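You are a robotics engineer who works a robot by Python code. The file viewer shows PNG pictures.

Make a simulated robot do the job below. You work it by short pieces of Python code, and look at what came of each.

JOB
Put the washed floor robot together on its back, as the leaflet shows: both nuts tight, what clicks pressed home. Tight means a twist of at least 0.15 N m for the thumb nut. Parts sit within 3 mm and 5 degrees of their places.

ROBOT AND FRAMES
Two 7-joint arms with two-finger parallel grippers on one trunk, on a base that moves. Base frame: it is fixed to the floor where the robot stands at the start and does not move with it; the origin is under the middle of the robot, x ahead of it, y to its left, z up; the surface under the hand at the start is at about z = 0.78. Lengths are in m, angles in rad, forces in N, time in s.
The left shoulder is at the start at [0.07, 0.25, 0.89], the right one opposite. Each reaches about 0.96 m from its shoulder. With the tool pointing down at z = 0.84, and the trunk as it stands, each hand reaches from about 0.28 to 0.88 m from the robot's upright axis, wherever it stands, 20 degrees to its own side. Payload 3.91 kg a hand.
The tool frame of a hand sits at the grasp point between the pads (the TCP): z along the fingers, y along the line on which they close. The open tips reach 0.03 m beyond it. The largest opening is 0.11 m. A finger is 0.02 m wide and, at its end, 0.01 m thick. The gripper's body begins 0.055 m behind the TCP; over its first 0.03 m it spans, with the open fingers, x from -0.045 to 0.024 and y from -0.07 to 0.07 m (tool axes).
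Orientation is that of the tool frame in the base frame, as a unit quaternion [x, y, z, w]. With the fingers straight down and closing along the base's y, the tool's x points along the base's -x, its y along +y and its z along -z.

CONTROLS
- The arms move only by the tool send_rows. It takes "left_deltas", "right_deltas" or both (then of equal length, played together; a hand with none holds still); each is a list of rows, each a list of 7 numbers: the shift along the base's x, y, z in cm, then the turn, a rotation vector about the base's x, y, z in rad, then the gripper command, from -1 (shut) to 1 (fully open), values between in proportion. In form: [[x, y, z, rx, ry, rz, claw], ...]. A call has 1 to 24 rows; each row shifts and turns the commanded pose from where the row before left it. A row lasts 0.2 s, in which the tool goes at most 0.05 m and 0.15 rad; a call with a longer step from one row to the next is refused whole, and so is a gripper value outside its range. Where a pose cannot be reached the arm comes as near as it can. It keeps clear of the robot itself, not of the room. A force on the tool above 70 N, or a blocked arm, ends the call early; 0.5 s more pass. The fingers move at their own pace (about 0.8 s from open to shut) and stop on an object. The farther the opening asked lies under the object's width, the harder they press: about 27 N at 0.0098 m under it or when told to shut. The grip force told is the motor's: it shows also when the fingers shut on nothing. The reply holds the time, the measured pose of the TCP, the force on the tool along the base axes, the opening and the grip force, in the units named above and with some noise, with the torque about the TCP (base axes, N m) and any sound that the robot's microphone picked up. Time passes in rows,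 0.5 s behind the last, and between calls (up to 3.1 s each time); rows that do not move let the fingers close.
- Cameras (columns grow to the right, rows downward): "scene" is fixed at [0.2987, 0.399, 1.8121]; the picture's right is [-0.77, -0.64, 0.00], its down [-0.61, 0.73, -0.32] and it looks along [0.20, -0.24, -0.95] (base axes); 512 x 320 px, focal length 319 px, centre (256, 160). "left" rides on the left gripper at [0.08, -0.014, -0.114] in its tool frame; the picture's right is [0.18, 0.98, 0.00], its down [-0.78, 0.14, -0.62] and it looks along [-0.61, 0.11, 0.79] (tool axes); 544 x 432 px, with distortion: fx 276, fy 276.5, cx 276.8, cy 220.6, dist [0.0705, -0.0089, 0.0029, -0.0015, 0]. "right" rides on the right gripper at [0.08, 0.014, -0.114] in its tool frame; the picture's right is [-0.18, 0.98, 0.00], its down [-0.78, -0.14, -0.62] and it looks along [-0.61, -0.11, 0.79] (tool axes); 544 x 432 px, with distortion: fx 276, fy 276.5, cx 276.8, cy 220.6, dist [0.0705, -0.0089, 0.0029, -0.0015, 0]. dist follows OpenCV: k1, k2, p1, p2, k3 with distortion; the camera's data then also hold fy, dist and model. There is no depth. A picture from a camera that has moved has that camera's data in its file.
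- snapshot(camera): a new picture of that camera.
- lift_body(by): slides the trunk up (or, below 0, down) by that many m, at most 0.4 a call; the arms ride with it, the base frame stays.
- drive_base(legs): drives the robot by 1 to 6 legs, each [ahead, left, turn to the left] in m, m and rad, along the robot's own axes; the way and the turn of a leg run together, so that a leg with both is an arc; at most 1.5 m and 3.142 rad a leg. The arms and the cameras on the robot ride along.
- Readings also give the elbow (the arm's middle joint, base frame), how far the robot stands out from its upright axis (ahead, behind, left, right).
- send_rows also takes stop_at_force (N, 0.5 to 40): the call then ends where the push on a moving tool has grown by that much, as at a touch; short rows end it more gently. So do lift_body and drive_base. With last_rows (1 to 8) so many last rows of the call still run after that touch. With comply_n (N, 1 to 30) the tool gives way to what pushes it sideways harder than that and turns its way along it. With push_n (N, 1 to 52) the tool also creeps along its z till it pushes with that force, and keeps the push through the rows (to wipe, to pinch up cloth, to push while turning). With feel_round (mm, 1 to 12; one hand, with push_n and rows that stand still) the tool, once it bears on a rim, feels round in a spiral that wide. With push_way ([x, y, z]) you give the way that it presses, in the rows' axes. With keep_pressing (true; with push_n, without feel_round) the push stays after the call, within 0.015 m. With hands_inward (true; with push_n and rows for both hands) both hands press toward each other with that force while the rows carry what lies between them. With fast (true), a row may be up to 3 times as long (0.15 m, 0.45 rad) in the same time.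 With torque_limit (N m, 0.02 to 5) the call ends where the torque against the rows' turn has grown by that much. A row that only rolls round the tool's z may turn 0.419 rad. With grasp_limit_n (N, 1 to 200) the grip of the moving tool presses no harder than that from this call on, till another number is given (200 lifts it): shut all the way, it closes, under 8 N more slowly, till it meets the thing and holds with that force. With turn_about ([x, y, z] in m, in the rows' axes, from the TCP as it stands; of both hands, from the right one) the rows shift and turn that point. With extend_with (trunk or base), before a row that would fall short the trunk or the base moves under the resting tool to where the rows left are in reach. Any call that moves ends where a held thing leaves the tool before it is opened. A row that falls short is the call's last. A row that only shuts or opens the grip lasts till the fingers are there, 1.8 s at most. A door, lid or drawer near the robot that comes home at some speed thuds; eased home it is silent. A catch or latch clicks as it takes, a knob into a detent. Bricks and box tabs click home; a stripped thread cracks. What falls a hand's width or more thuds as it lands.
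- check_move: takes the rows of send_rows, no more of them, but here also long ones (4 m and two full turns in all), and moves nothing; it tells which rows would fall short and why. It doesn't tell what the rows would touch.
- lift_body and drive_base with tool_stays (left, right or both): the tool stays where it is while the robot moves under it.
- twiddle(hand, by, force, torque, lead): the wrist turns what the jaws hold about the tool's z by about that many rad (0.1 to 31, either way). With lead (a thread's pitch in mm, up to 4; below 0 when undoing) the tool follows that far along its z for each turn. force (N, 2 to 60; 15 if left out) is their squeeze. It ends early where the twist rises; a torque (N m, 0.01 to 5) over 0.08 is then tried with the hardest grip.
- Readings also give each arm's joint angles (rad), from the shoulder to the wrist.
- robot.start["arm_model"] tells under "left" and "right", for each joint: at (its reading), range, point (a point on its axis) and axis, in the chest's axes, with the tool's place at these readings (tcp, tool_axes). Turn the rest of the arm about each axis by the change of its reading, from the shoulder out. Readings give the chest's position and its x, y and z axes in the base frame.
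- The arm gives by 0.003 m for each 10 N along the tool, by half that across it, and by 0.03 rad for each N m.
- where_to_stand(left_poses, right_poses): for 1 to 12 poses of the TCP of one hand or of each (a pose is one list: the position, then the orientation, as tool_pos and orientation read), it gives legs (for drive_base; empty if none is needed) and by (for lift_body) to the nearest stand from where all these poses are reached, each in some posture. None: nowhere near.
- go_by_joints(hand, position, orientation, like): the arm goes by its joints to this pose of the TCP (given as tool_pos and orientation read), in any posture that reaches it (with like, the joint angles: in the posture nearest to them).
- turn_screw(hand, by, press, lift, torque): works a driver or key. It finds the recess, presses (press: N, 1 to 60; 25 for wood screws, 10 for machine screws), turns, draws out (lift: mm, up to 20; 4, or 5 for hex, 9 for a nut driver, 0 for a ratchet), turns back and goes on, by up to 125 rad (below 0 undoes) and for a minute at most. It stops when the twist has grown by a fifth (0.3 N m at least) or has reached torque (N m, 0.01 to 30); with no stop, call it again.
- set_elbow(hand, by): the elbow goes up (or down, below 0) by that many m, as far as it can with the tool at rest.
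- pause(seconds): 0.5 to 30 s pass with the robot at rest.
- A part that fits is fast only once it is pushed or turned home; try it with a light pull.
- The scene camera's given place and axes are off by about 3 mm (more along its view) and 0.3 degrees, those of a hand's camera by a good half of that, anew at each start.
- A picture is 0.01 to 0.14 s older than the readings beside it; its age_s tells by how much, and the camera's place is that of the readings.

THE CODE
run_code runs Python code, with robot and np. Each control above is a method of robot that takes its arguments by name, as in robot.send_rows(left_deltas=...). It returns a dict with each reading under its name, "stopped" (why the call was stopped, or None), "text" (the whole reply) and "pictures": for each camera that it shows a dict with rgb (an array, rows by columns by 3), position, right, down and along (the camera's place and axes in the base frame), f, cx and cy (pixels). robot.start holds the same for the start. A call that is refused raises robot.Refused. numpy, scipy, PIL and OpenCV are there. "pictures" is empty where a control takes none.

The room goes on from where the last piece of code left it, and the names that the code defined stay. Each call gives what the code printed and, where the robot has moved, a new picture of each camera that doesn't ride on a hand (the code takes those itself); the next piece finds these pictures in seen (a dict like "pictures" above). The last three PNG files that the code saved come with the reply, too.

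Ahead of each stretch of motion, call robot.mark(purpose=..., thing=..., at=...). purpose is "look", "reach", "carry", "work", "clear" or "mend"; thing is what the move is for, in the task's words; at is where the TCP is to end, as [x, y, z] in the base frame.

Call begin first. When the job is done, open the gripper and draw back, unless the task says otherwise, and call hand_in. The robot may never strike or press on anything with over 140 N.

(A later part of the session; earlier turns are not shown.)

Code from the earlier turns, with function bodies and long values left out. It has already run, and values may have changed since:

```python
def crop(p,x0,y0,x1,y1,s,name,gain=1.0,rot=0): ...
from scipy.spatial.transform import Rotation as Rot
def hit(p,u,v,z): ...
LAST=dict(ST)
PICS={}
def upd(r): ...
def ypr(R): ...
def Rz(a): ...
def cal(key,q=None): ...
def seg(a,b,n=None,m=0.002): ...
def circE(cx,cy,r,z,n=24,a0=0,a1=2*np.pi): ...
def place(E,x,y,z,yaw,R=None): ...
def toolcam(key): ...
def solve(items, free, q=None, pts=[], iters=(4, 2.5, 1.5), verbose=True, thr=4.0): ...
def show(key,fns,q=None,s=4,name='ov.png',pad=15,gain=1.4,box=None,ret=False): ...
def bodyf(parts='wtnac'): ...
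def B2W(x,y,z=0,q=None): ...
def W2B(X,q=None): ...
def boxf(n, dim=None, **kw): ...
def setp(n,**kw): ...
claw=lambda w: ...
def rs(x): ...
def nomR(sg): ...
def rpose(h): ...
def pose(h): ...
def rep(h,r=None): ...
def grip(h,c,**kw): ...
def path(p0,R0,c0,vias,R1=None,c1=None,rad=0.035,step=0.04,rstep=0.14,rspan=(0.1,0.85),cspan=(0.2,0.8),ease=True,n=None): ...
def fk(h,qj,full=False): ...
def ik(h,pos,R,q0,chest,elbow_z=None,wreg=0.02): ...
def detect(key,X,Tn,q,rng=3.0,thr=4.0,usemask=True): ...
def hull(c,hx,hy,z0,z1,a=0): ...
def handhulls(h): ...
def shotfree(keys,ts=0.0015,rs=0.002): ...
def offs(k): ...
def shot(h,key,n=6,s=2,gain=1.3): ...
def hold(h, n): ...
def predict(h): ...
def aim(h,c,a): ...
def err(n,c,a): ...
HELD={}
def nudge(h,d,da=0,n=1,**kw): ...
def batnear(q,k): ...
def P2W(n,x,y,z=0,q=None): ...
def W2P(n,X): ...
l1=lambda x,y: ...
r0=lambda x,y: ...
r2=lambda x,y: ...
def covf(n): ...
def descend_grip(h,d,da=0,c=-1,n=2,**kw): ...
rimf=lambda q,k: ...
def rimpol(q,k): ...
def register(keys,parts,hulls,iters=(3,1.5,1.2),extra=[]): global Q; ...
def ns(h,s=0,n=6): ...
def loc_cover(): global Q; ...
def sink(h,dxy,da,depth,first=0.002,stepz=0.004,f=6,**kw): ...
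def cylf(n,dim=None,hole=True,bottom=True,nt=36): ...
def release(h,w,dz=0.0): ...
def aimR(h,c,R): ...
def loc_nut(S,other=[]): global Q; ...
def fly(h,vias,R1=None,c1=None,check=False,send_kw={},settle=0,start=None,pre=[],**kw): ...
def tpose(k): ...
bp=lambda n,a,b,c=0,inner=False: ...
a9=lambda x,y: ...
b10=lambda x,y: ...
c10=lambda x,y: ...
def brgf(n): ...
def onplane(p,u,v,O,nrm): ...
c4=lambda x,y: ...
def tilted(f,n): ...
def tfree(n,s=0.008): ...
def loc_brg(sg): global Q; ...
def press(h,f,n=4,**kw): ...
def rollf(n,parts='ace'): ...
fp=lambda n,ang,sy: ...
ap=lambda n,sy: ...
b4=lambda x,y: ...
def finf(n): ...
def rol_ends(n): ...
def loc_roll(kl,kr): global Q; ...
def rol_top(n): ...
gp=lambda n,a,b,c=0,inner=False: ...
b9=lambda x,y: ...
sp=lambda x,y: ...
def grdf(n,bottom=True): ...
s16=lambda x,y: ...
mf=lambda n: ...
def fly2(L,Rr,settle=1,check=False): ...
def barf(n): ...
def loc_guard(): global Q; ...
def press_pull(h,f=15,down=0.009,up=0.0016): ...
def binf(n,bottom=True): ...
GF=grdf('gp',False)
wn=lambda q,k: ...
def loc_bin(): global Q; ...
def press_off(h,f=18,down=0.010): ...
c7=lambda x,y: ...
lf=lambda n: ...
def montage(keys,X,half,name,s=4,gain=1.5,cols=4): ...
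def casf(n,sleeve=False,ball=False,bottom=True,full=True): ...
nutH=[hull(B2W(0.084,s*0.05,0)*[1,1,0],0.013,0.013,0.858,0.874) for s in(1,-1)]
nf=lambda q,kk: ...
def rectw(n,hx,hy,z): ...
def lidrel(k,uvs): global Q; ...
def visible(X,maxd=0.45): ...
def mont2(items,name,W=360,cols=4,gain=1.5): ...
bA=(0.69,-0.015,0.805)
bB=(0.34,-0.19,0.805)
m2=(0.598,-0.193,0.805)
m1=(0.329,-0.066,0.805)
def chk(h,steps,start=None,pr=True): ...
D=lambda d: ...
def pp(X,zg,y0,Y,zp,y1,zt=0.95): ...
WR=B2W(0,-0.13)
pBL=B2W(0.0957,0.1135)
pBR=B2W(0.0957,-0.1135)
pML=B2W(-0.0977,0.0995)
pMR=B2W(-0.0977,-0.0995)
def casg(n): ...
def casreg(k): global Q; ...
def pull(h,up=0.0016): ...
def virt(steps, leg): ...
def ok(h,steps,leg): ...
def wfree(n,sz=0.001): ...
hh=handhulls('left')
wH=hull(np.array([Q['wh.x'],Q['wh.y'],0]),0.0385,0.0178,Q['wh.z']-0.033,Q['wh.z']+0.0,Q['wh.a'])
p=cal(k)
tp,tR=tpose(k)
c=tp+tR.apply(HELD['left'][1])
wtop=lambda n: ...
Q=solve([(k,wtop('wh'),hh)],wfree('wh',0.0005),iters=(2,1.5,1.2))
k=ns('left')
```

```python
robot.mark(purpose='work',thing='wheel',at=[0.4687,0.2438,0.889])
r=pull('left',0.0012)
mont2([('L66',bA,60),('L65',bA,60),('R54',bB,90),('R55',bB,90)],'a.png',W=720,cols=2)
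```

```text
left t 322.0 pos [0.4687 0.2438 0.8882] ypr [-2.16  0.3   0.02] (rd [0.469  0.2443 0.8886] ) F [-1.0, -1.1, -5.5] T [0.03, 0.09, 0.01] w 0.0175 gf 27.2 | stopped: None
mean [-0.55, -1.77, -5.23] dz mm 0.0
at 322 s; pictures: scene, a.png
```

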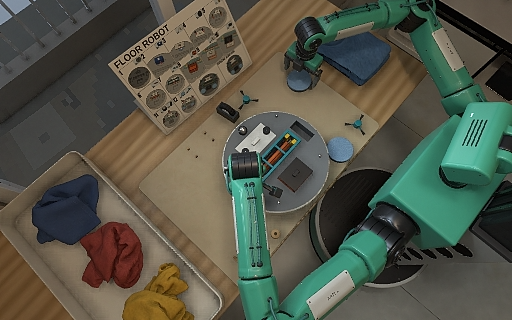

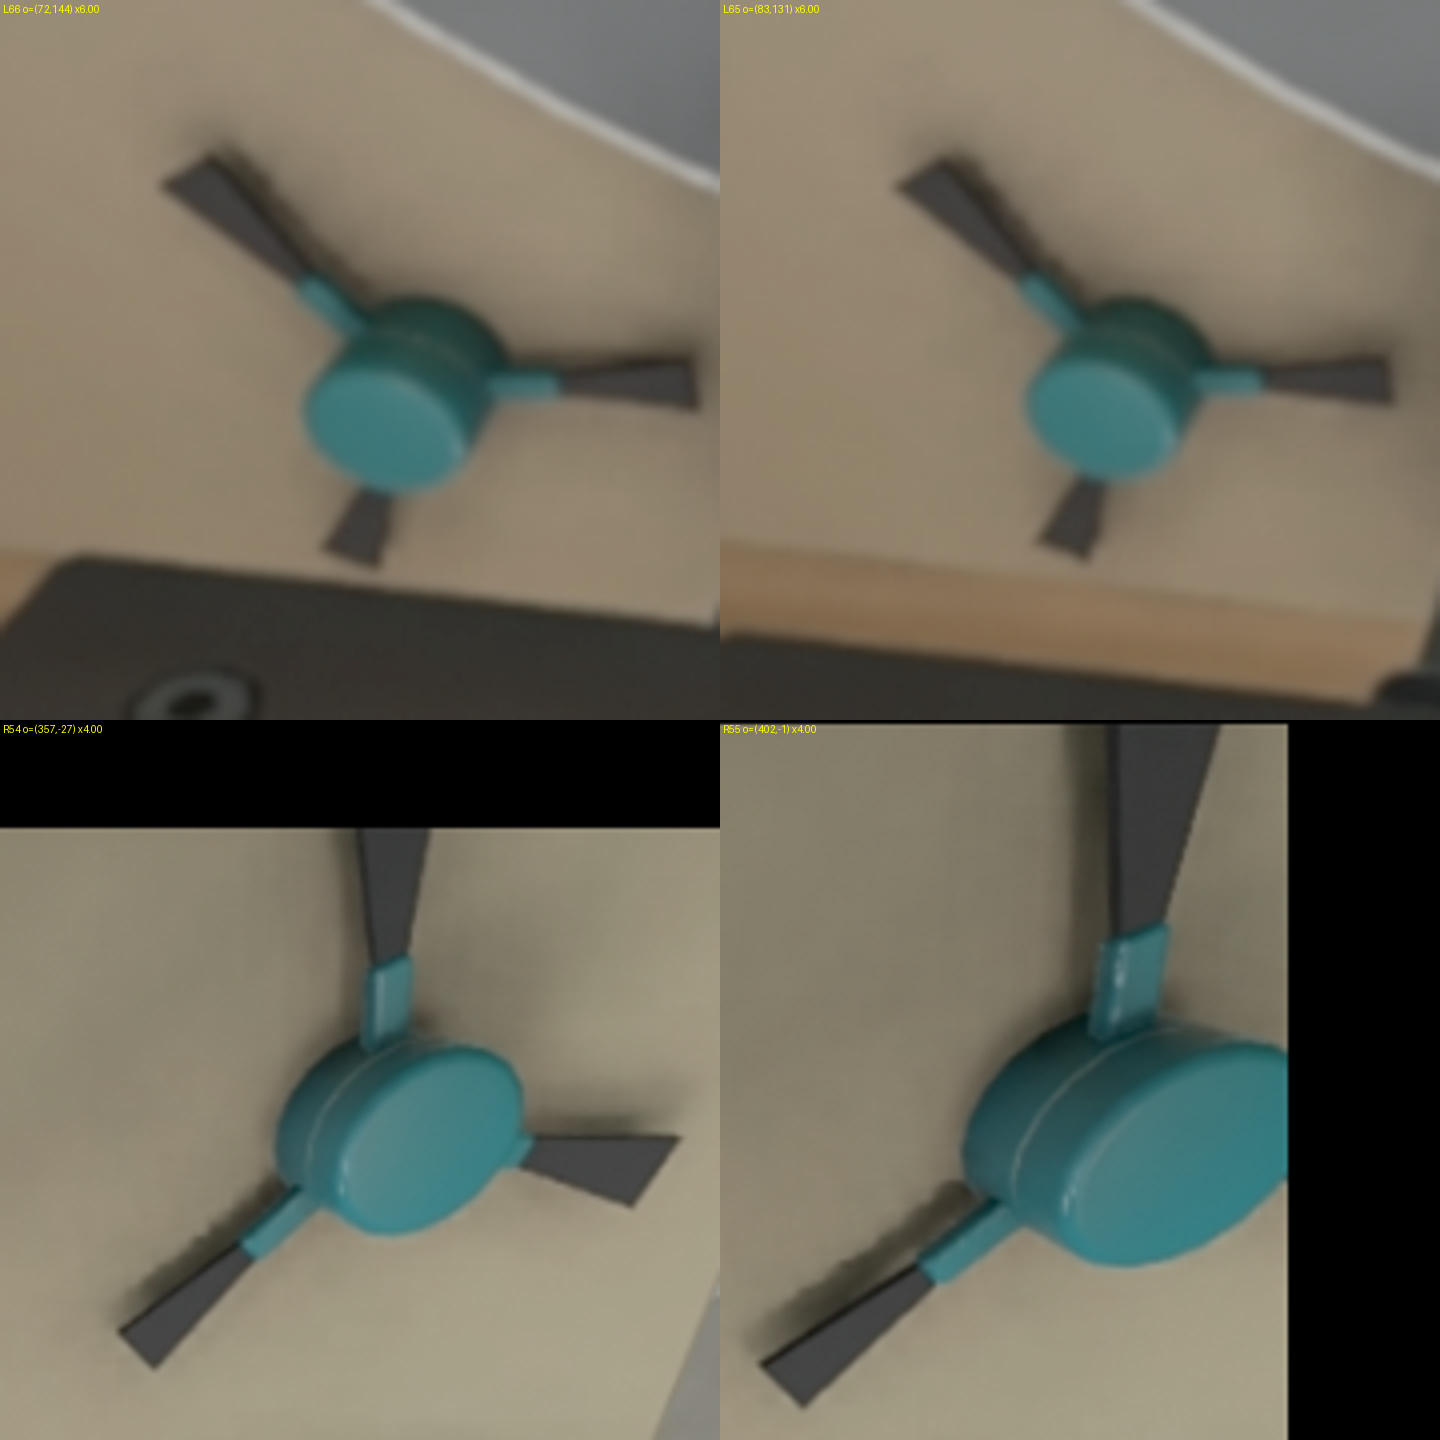

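```python
zA=0.80
for nm,k,o,s,pts in [('A','L66',(72,144),6,[(187,170),(695,383),(352,557)]),('B','R54',(357,-27),4,[(137,1350-720),(657,1172-720)])]:
    P=[hit(cal(k),o[0]+u/s-.5,o[1]+v/s-.5,zA) for u,v in pts];print(nm,np.round(P,4))
    if nm=='A':
        c=np.mean(P,0);print(c,[ (np.linalg.norm(x-c).round(4),np.degrees(np.arctan2(*(x-c)[1::-1])).round(1)) for x in P])
        for z in (0.812,0.815,0.818): print(z,hit(cal(k),o[0]+385/s-.5,o[1]+425/s-.5,z))
    else:
        for z in (0.812,0.815,0.818): print(z,hit(cal(k),o[0]+435/s-.5,o[1]+420/s-.5,z))
```

```text
A [[ 0.6599 -0.036   0.8   ]
 [ 0.6888  0.0325  0.8   ]
 [ 0.7336 -0.027   0.8   ]]
[ 0.6941 -0.0102  0.8   ] [(np.float64(0.0429), np.float64(-142.9)), (np.float64(0.043), np.float64(97.1)), (np.float64(0.043), np.float64(-23.1))]
0.812 [ 0.6938 -0.0107  0.812 ]
0.815 [ 0.6913 -0.0092  0.815 ]
0.818 [ 0.6889 -0.0077  0.818 ]
B [[ 0.3692 -0.1552  0.8   ]
 [ 0.2947 -0.1649  0.8   ]]
0.812 [ 0.3339 -0.1818  0.812 ]
0.815 [ 0.3355 -0.1828  0.815 ]
0.818 [ 0.3372 -0.1838  0.818 ]
at 322 s; pictures: none, as the robot has not moved
```

```python
def arms(q,n):
    E=[]
    for j in range(3):
        a=2*np.pi/3*j;M=Rz(a);z=-q['brs.za']
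        for s in(1,-1): E+=seg(M@np.array([0.024,s*q['brs.w0'],z]),M@np.array([q['brs.r1'],s*q['brs.w1'],z]),n=5,m=0.001)
        E+=seg(M@np.array([q['brs.r1'],-q['brs.w1'],z]),M@np.array([q['brs.r1'],q['brs.w1'],z]),n=3,m=0.002)
    return E
def brf(n,hub=True,arm=True,bottom=True,span=1.3):
    Q0=dict(Q)
    def f(q,k):
        cl=np.array(PICS[k]['position'])-[Q0[n+'.x'],Q0[n+'.y'],Q0[n+'.z']];a=np.arctan2(cl[1],cl[0])-Q0[n+'.a'];E=[]
        if hub:
            E+=circE(0,0,q['brs.r'],-0.0005,14,a+np.pi-span,a+np.pi+span)
            if bottom: E+=[e for e in circE(0,0,q['brs.r'],-q['brs.h'],12,a-1.1,a+1.1)]
        if arm: E+=arms(q,n)
        return place(E,q[n+'.x'],q[n+'.y'],q[n+'.z'],q[n+'.a'])
    return f
setp('brs',r=0.012,h=0.018,za=0.0118,w0=0.002,w1=0.005,r1=0.043)
setp('bA',x=0.694,y=-0.0104,z=0.8118,a=np.radians(97));setp('bB',x=0.334,y=-0.1815,z=0.8118,a=np.radians(37))
def hubH(n,sh=0.0): return hull(np.array([Q[n+'.x'],Q[n+'.y'],0]),0.009,0.009,Q[n+'.z']-0.012,Q[n+'.z'])
fre={**{f'brs.{a}':(Q[f'brs.{a}'],s) for a,s in dict(r=0.001,h=0.002,za=0.003,w0=0.001,w1=0.001,r1=0.003).items()}}
for n in('bA','bB'): fre.update({n+'.x':(Q[n+'.x'],0.003),n+'.y':(Q[n+'.y'],0.003),n+'.z':(0.8118,0.002),n+'.a':(Q[n+'.a'],0.05)})
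items=[]
for n,ks in (('bA',('L66','L65','R43','L25')),('bB',('R54','R55'))):
    for k in ks:
        items+=[(k,brf(n,arm=False),[]),(k,brf(n,hub=False),[hubH(n)])]
fre.update(shotfree(['R43','R55','L25'],ts=0.001))
Q=solve(items,fre,iters=(3,2,1.5,1.2))
print(np.degrees([Q['bA.a'],Q['bB.a']]))
show('L66',[brf('bA')],s=7,name='a.png');show('R54',[brf('bB')],s=4,name='b.png')
```

```text
L66:26/0.17 L66:7/0.36 L65:26/0.17 L65:6/0.25 R43:0/0.00 R43:3/0.20 L25:25/0.08 L25:6/0.28 R54:24/0.07 R54:8/0.18 R55:19/0.13 R55:5/0.13
brs.r=0.0118(0.2), brs.h=0.0209(0.5), brs.za=0.0131(0.3), brs.w0=0.0028(0.1), brs.w1=0.0061(0.3), brs.r1=0.0415(1.5), bA.x=0.6950(0.9), bA.y=-0.0103(0.6), bA.z=0.8127(1.1), bA.a=1.6895(7.8), bB.x=0.3355(0.6), bB.y=-0.1814(0.4), bB.z=0.8142(1.1), bB.a=0.6530(5.0)
[96.8013 37.4149]
at 322 s; pictures: a.png, b.png
```

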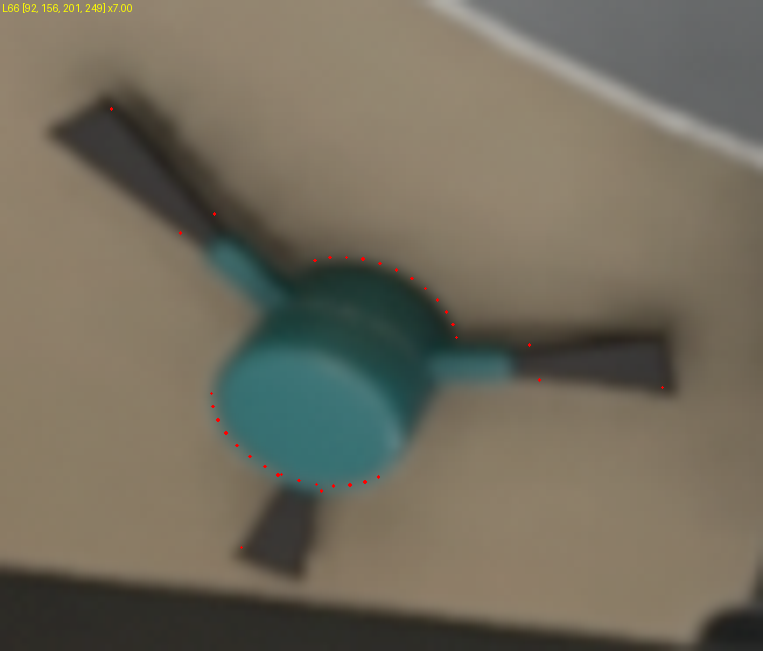

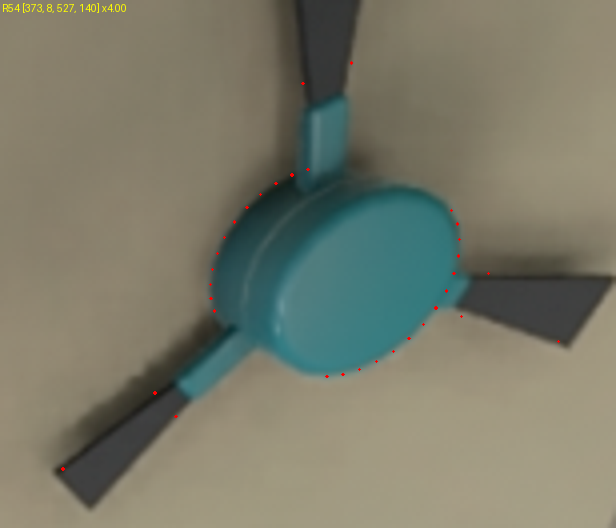

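```python
print(circE(0,0,1,0,2)[:1], seg((0,0,0),(0.02,0,0),n=3))
bA=(0.695,-0.0103,0.805);bB=(0.3355,-0.1814,0.805)
up=[((0.469,0.244,0.95),D(-2))]
for t in (-0.14,-0.16,-0.18,-0.2):
    leg=(0,0,t);print('== turn',t)
    print(' L w2',ok('left',up+pp((0.7074,0.0724),0.857,4.6,WR,0.886,-2.3),leg))
    for y0 in(-45,-20): print(' L bA',y0,ok('left',up+pp(bA,0.832,y0,pBL,0.894,y0+51,zt=0.935),leg))
    for y0,y1 in((40,55),(53,75)):print(' L m1',y0,ok('left',up+pp(m1,0.825,y0,pML,0.887,y1,zt=0.935),leg))
    upR=[((0.597,-0.194,0.94),D(92))]
    for y0 in (95,60): print(' R bB',y0,ok('right',upR+pp(bB,0.832,y0,pBR,0.894,y0-10,zt=0.935),leg))
    print(' R m2',ok('right',upR+pp(m2,0.825,92,pMR,0.887,95,zt=0.935),leg))
```

```text
[(array([[ 0.,  1.,  0.],
       [-0., -1.,  0.]]), array([[-1.,  0.,  0.],
       [ 1., -0.,  0.]]))] (array([[0.002, 0.   , 0.   ],
       [0.01 , 0.   , 0.   ],
       [0.018, 0.   , 0.   ]]), array([[1., 0., 0.],
       [1., 0., 0.],
       [1., 0., 0.]]))
== turn -0.14
 L w2 OK
 L bA -45 OK
 L bA -20 OK
 L m1 40 OK
 L m1 53 OK
 R bB 95 OK
 R bB 60 OK
 R m2 OK
== turn -0.16
 L w2 OK
 L bA -45 OK
 L bA -20 OK
 L m1 40 OK
 L m1 53 OK
 R bB 95 OK
 R bB 60 OK
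 R m2 OK
== turn -0.18
 L w2 OK
 L bA -45 OK
 L bA -20 OK
 L m1 40 OK
 L m1 53 OK
 R bB 95 OK
 R bB 60 OK
 R m2 OK
== turn -0.2
 L w2 OK
 L bA -45 OK
 L bA -20 OK
 L m1 40 OK
 L m1 53 OK
 R bB 95 OK
 R bB 60 OK
 R m2 OK
at 322 s; pictures: scene
```

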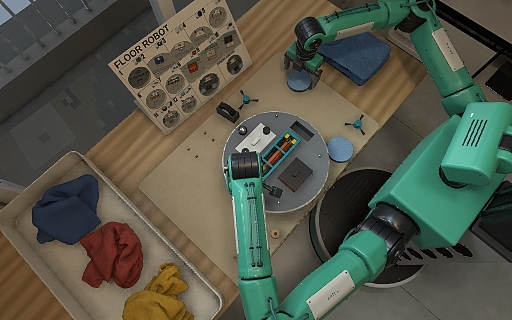

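```python
def arms(q,n):
    E=[]
    for j in range(3):
        a=2*np.pi/3*j;M=Rz(a);z=-q['brs.za']
        for s in(1,-1): E.append(seg(M@np.array([0.024,s*q['brs.w0'],z]),M@np.array([q['brs.r1'],s*q['brs.w1'],z]),n=5,m=0.0015))
        E.append(seg(M@np.array([q['brs.r1'],-q['brs.w1'],z]),M@np.array([q['brs.r1'],q['brs.w1'],z]),n=3,m=0.002))
    return E
robot.mark(purpose='clear',thing='wheel',at=[0.469,0.244,0.93])
release('left',0.027)
k=ns('left');wl_k=k
t=-0.17
(Xp,Rp),=virt([((0.7074,0.0724,0.932),D(4.6))],(0,0,t));print(Xp,np.degrees(ypr(Rp)))
p,R=pose('left')
robot.mark(purpose='reach',thing='wheel',at=[0.7074,0.0724,0.858])
fly('left',[(p[0],p[1],0.938),Xp],Rp,claw(0.038),settle=0,rad=0.025,rspan=(0.25,1.0),cspan=(0.3,0.8))
r=robot.drive_base(legs=[[0,0,t]],tool_stays='right');upd(r);rep('left',r);rep('right',r);print(r['robot x, y, heading'])
k=ns('left');print(k)
show(k,[boxf('w2','whl'),rimf],s=2.5,name='ov.png',box=(0,0,544,300),gain=1.7)
```

```text
left t 323.4 pos [0.4685 0.243  0.8886] ypr [-2.12  0.47 -0.1 ] (rd [0.4694 0.2445 0.8885] ) F [-0.2, -0.8, -1.2] T [0.02, -0.02, -0.01] w 0.0274 gf 0.1 | stopped: None
[0.6653 0.1901 0.932 ] [14.3403  0.      0.    ]
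left t 325.5 pos [0.6648 0.1915 0.9344] ypr [14.48 -0.07  0.09] (rd [0.6638 0.1924 0.9349] ) F [0.2, -0.4, -1.2] T [0.03, 0.01, -0.01] w 0.0382 gf 0.0 | stopped: None
left t 327.7 pos [0.7069 0.0731 0.9336] ypr [ 4.7  -0.18  0.1 ] (rd [0.7058 0.0743 0.9354] ) F [-0.6, 0.4, -0.4] T [0.02, 0.03, -0.04] w 0.0382 gf 0.2 | stopped: None
right t 327.7 pos [ 0.598  -0.194   0.8549] ypr [92.28  0.08  0.5 ] (rd [ 0.5977 -0.1952  0.8549] ) F [-0.4, -0.5, 0.4] T [0.0, -0.05, -0.01] w 0.1085 gf 0.1 | stopped: None
[-0.0027, -0.1133, -0.233]
L74
at 328 s; pictures: scene, ov.png
```

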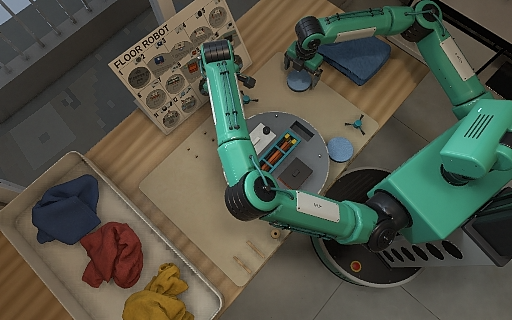

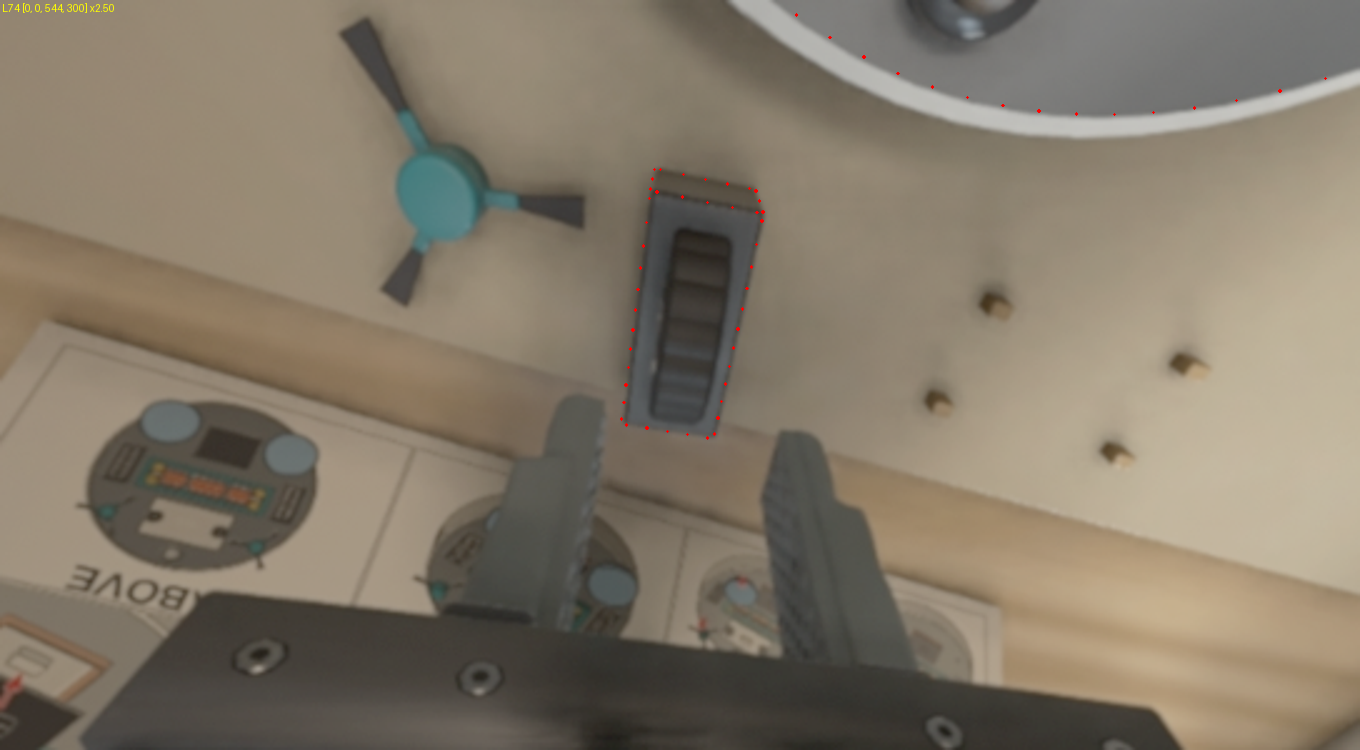

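```python
k='L74';hh=handhulls('left')
setp('wh',x=Q['w2.x'],y=Q['w2.y'],z=0.8268,a=Q['w2.a'])
Q=solve([(k,boxf('wh','whl'),hh)],wfree('wh'),iters=(3,2,1.5))
p,R=tpose(k);g=np.array([Q['wh.x'],Q['wh.y'],Q['wh.z']+0.004+0.0287]);da=Q['wh.a']-ypr(R)[0];print(g-p,da)
assert np.abs((g-p)[:2]).max()<0.005
r=descend_grip('left',g-p,da=da,n=4)
k=ns('left');hh=handhulls('left');print(k)
Q=solve([(k,boxf('wh','whl'),hh)],wfree('wh'),iters=(4,3,2,1.5))
hold('left','wh');print(HELD['left'])
show(k,[boxf('wh','whl')],s=4,name='ov2.png',gain=2.0,pad=30)
crop(PICS['L74'],15,150,140,240,9,'leaf.png',gain=1.5,rot=180)
```

```text
L74:45/0.15
wh.x=0.7067(0.2), wh.y=0.0728(0.1), wh.z=0.8279(0.6), wh.a=0.0847(4.1)
[-0.0002 -0.0004 -0.073 ] 0.002627463049210743
left t 329.4 pos [0.7054 0.0712 0.8625] ypr [ 4.73 -0.14  0.1 ] (rd [0.706  0.072  0.8621] ) F [-0.5, -0.1, 1.0] T [0.03, 0.01, 0.0] w 0.0174 gf 26.3 | stopped: None
L75
L75:24/0.14
wh.x=0.7073(0.2), wh.y=0.0711(0.3), wh.z=0.8282(0.7), wh.a=0.0908(9.9)
('wh', array([-0.0018, -0.0003,  0.0344]), np.float64(0.008261958556509158))
at 329 s; pictures: scene, ov2.png, leaf.png
```

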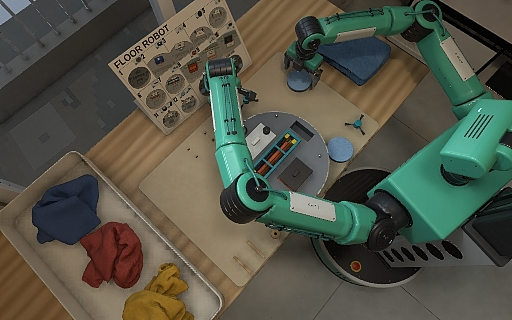

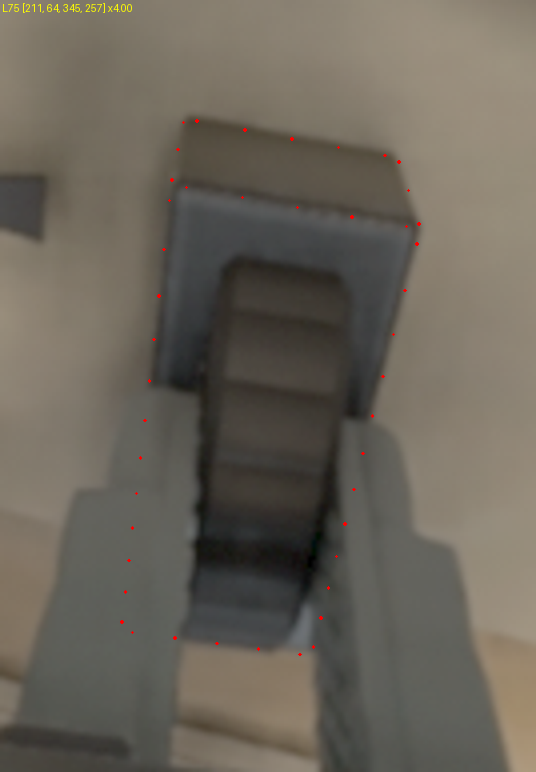

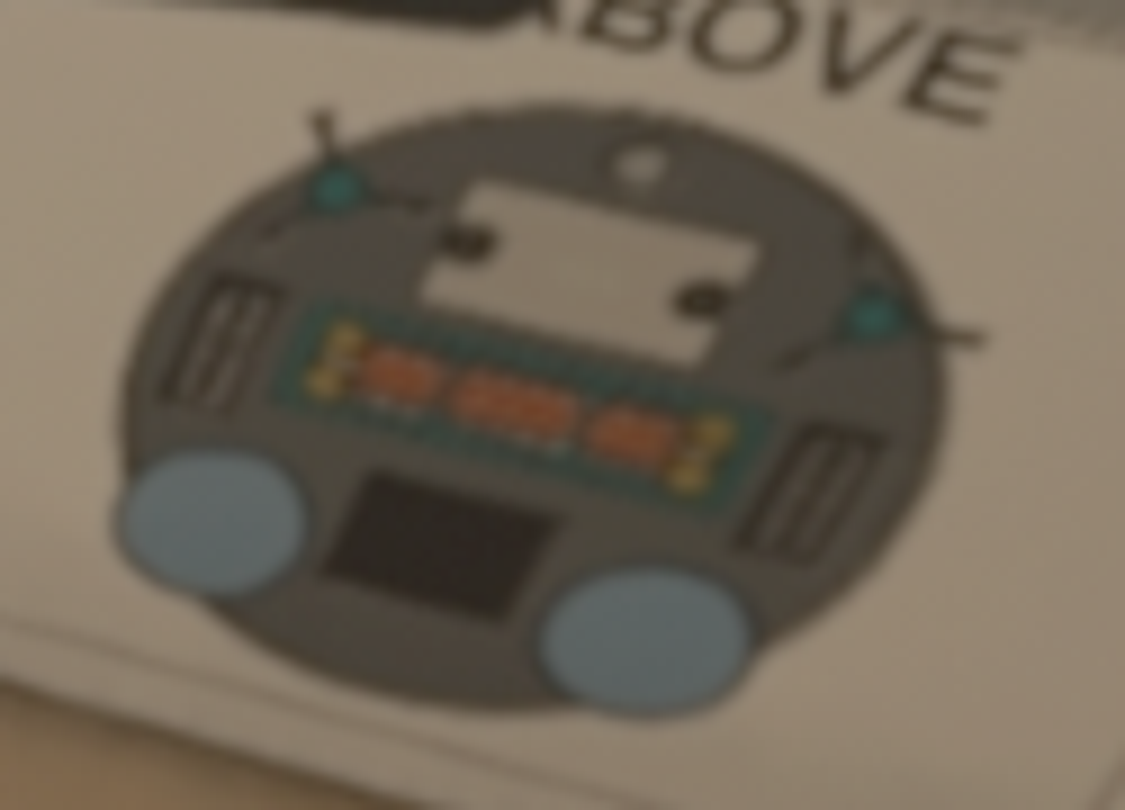

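```python
HELD['left']=('wh',HELD['left'][1],0.002)
p,R=pose('left');Rt=Rot.from_euler('z',Q['ba']-(ypr(R)[0]+0.002))*R
T=aimR('left',B2W(0,-0.1299,0.0395),Rt)
robot.mark(purpose='carry',thing='wheel',at=(T-[0,0,0.0395]).tolist())
fly('left',[(p[0],p[1],0.958),(T[0],T[1],0.958),T],Rt,None,settle=2,rad=0.028)
k=ns('left');predict('left');print(k)
for i in range(3): Q[f'{k}.t{i}']=float(np.array(LAST['left_tool_pos'])[i]-toolcam(k)[0][i])*0.6;Q[f'{k}.r{i}']=0.
show(k,[boxf('wh','whl'),bodyf('wn'),covf('c3'),GF,rimf],s=2.5,name='ov.png',box=(0,0,544,300),gain=1.7)
crop(PICS[k],240,78,330,135,14,'z.png',gain=2.0)
```

```text
left t 332.4 pos [ 0.4601 -0.0152  0.9295] ypr [-2.38 -0.28  0.02] (rd [ 0.4585 -0.0149  0.9293] ) F [-0.5, 0.6, -0.9] T [-0.01, -0.01, -0.01] w 0.0173 gf 27.1 | stopped: None
L76
at 332 s; pictures: scene, ov.png, z.png
```

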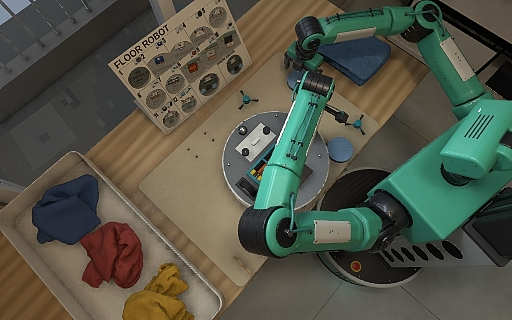

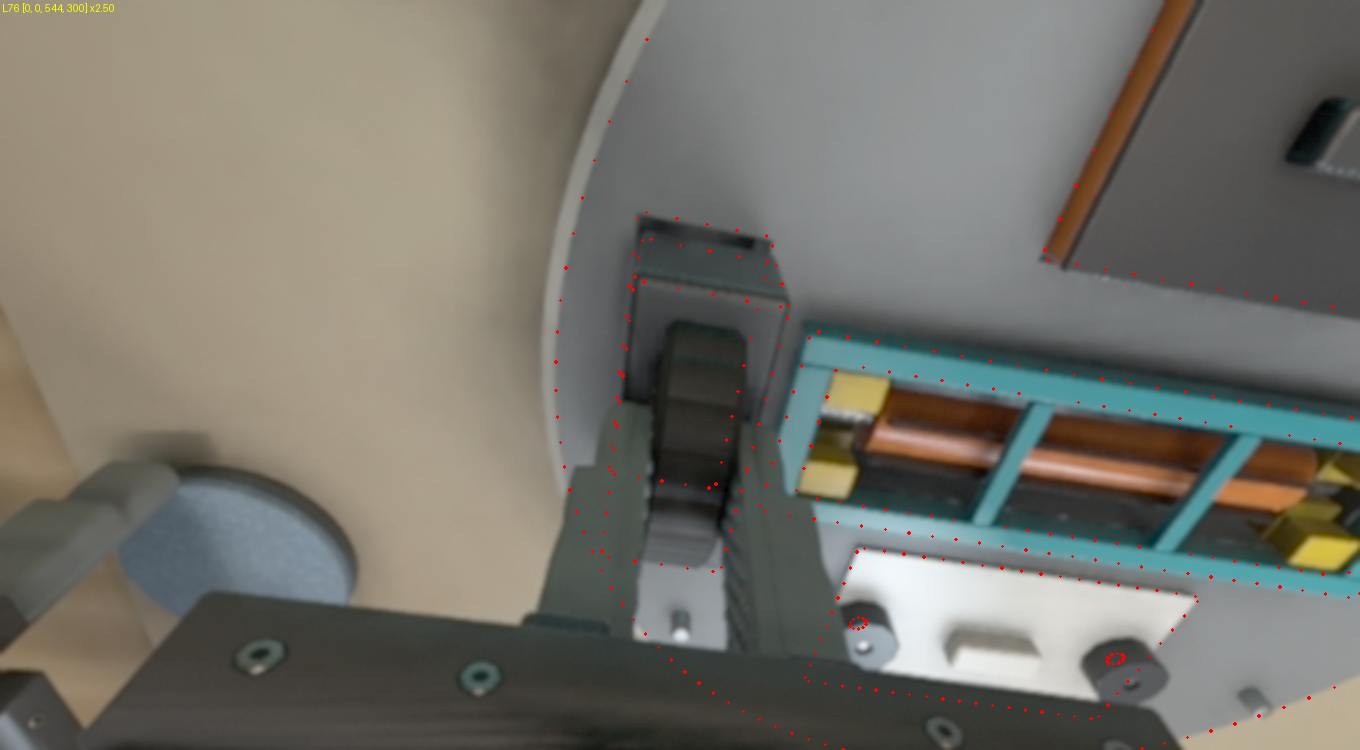

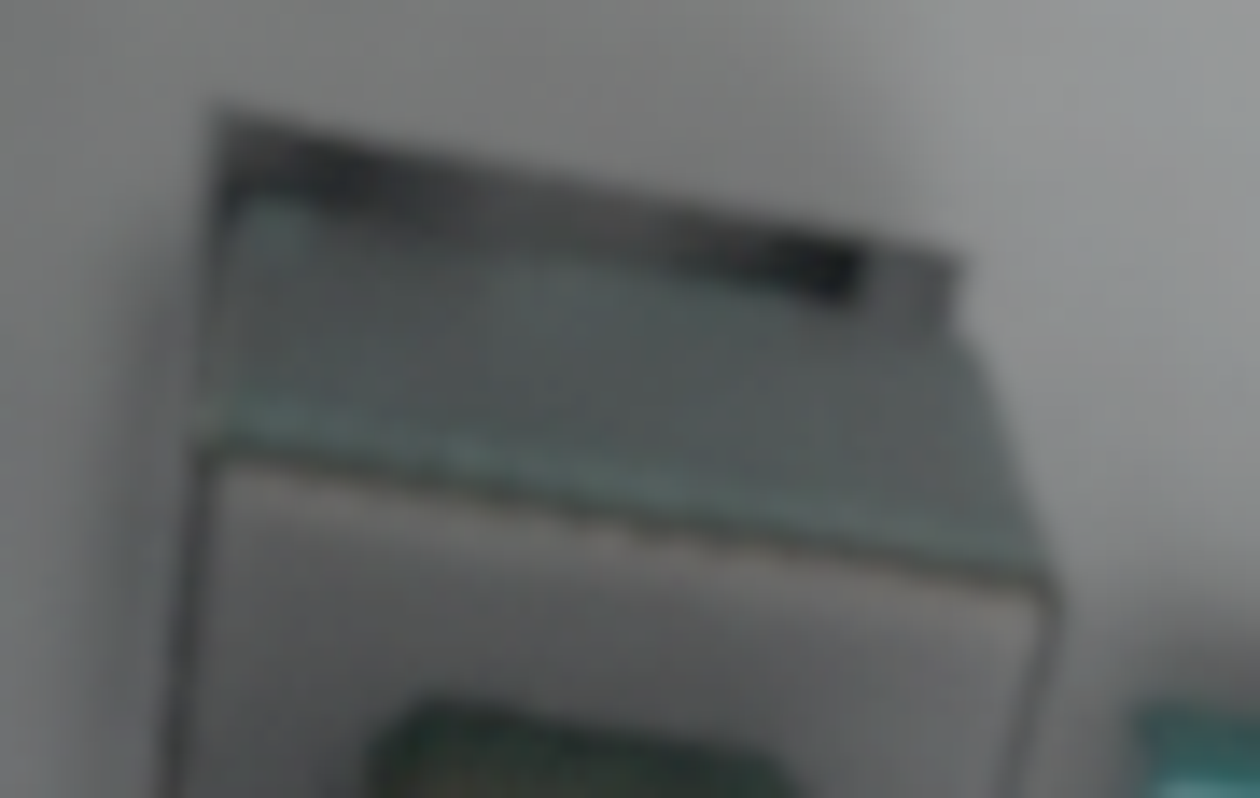

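```python
k='L76';hh=handhulls('left')
wH=hull(np.array([Q['wh.x'],Q['wh.y'],0]),0.0385,0.0178,Q['wh.z']-0.033,Q['wh.z']+0.0,Q['wh.a'])
Q=solve([(k,covf('c3'),hh+nutH+[wH]),(k,rimf,hh+[wH])],shotfree([k]),iters=(2,1.5,1.2));offs(k)
p=cal(k)
cs=[W2B(hit(p,*uv,Q['bz'])) for uv in [(240+208/14-.5,78+103/14-.5),(240+970/14-.5,78+256/14-.5)]]
print(np.round(cs,4));print('model',-Q['whx'],-Q['wy']-Q['why'],-Q['wy']+Q['why'])
wc=np.mean(cs,0)+[Q['whx'],0,0];print('well centre',wc)
tp,tR=tpose(k);c=tp+tR.apply(HELD['left'][1]);print('by grasp',(W2B(c)-wc)*1000,np.degrees(ypr(tR)[0]+HELD['left'][2]-Q['ba']))
setp('wh',x=c[0],y=c[1],z=c[2])
Q=solve([(k,wtop('wh'),hh)],wfree('wh',0.0005),iters=(2,1.5,1.2))
d,da=err('wh',B2W(*wc),Q['ba'])
show(k,[boxf('wh','whl'),bodyf('w'),rimf],s=7,name='ov.png',box=(205,75,345,240),gain=1.9)
```

```text
L76:18/0.08 L76:13/0.04

L76 fit off mm [-1.4  0.4 -0.2] rot mrad [0.8 0.3 0.2] rd-cam [-1.6  0.3 -0.2] [-0.1  2.9 -0.5]
[[-0.0385 -0.1474  0.    ]
 [-0.0383 -0.1127  0.    ]]
model -0.03831805763746545 -0.14714821437003386 -0.11257464414608856
well centre [-0.0001 -0.13    0.    ]
by grasp [ 1.7136  2.04   39.0782] 0.06895762295645114
L76:15/0.17
wh.x=0.4606(0.2), wh.y=-0.0149(0.3), wh.z=0.8952(0.4), wh.a=-0.0280(10.1)
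ERR mm [ 1.87  2.11 39.37] deg 0.72
at 332 s; pictures: ov.png
```

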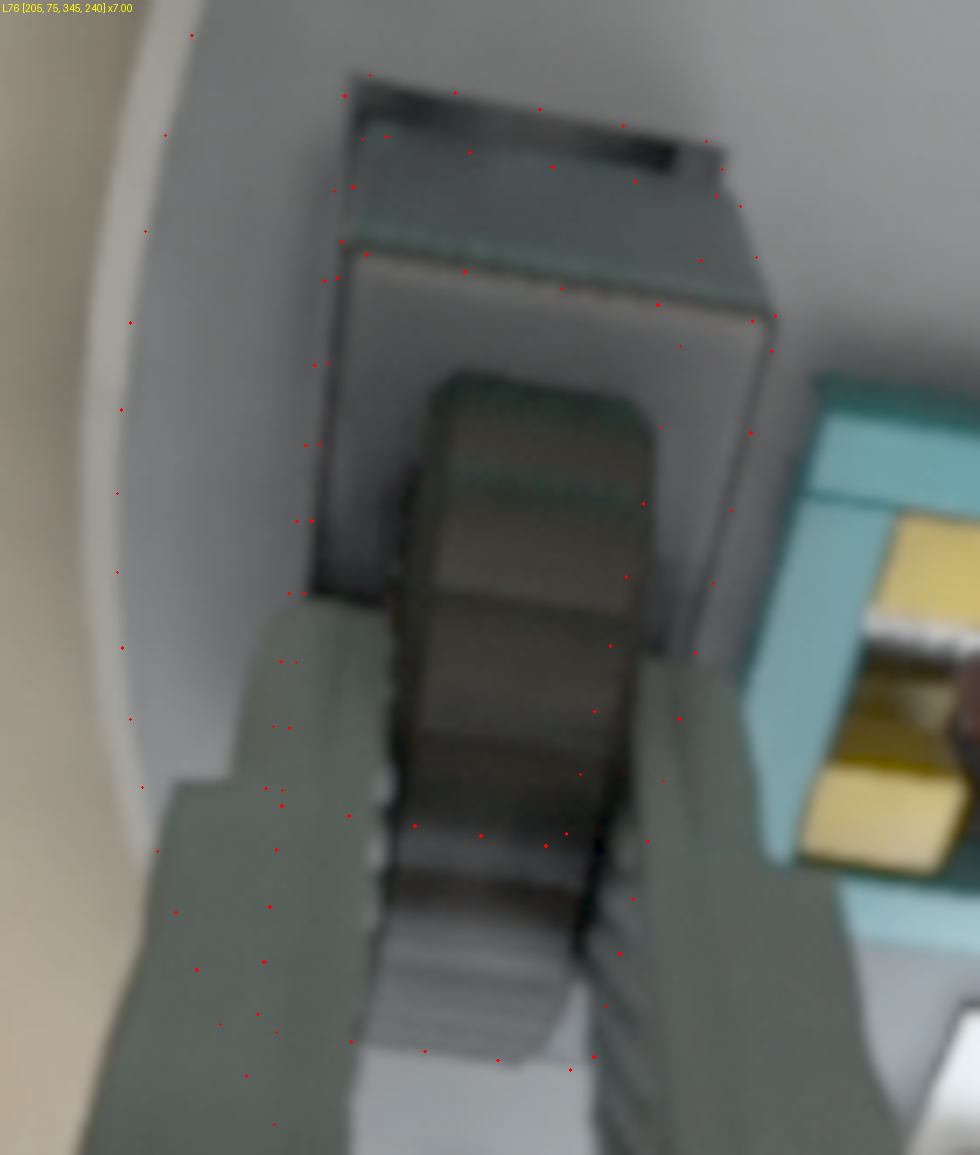

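```python
r=sink('left',(-0.0018,-0.0020),-0.003,0.042,first=0.0033,stepz=0.005,f=8)
k=ns('left');print(k)
crop(PICS[k],170,40,400,270,4,'z.png',gain=1.9)
```

```text
left t 335.4 pos [ 0.4578 -0.0157  0.8897] ypr [-2.44 -0.28  0.35] (rd [ 0.4581 -0.0153  0.89  ] ) F [2.1, 4.0, -0.8] T [0.05, -0.01, -0.03] w 0.0174 gf 27.0 | stopped: stopped in row 11 (left hand): the force on the tool changed by as much as was asked; the commanded pose now lies on the row's line, as far along as the tool got
   >> heard: snap / stopped in row 11 (left hand): the force on the tool changed by as much as was asked; the commanded pose now lies on the row's line, as far along as the tool got
L77
at 335 s; pictures: scene, z.png
```

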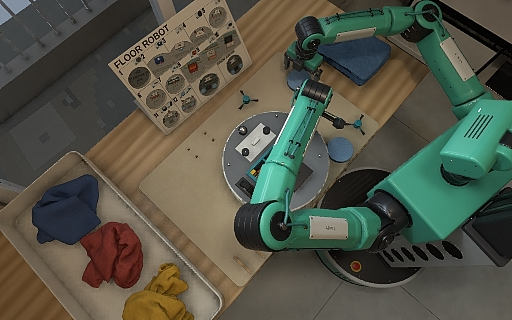

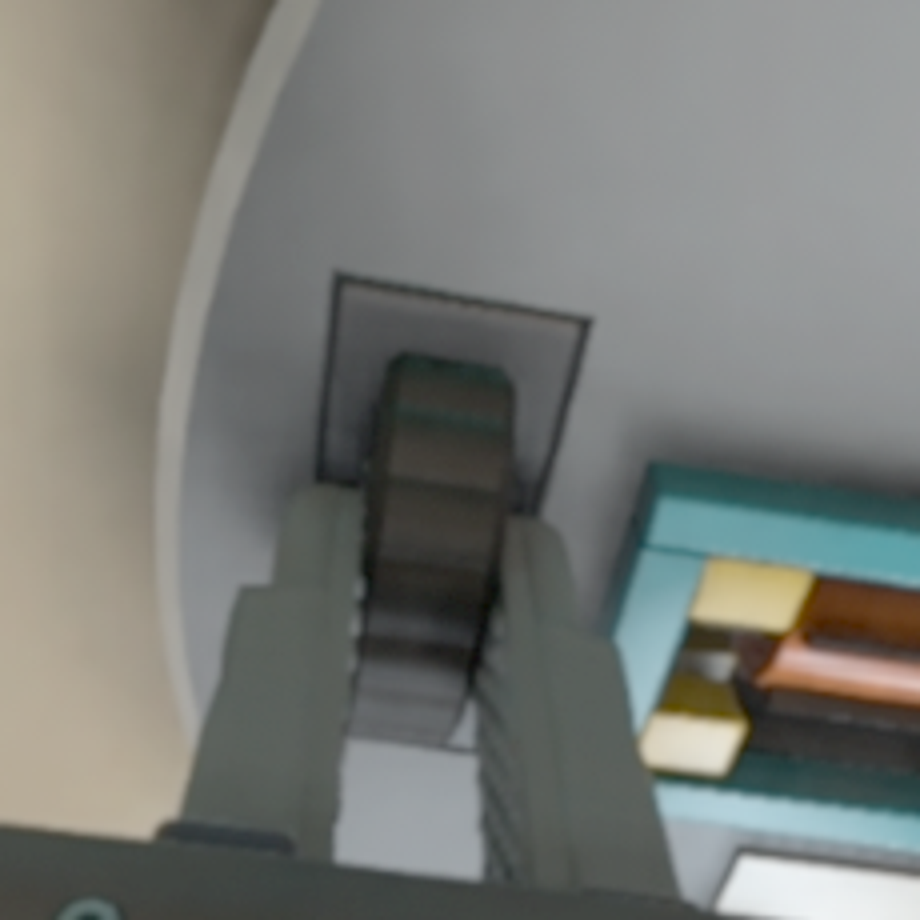

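```python
robot.mark(purpose='work',thing='wheel',at=[0.458,-0.0157,0.89])
r=pull('left',0.0012)
k=ns('left');print(k)
crop(PICS['L76'],30,170,160,255,10,'a.png',gain=1.8)
crop(PICS['R54'],360,160,530,270,8,'b.png',gain=1.8)
print(visible(np.array(m1),0.6)[:14]);print(visible(np.array(m2),0.6)[:14])
```

```text
left t 336.3 pos [ 0.4577 -0.0158  0.8897] ypr [-2.44 -0.29  0.36] (rd [ 0.4581 -0.0154  0.89  ] ) F [3.6, 4.7, -4.3] T [0.0, -0.04, 0.0] w 0.0174 gf 26.9 | stopped: None
mean [3.6, 4.7, -4.4] dz mm 0.0
L78
[(np.float64(0.275), 'R53', [437, 224]), (np.float64(0.275), 'R54', [437, 224]), (np.float64(0.294), 'L38', [104, 228]), (np.float64(0.295), 'L39', [103, 227]), (np.float64(0.319), 'L37', [121, 204]), (np.float64(0.354), 'L28', [15, 224]), (np.float64(0.357), 'L27', [21, 220]), (np.float64(0.358), 'L26', [24, 218]), (np.float64(0.363), 'L25', [24, 218]), (np.float64(0.468), 'R0', [158, 14])]
[(np.float64(0.176), 'R44', [97, 149]), (np.float64(0.183), 'R60', [275, 167]), (np.float64(0.199), 'R49', [430, 136]), (np.float64(0.207), 'R43', [128, 129]), (np.float64(0.223), 'R48', [419, 122]), (np.float64(0.256), 'R53', [52, 150]), (np.float64(0.256), 'R54', [52, 150]), (np.float64(0.364), 'L76', [97, 226]), (np.float64(0.583), 'R0', [159, 204])]
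at 336 s; pictures: scene, a.png, b.png
```

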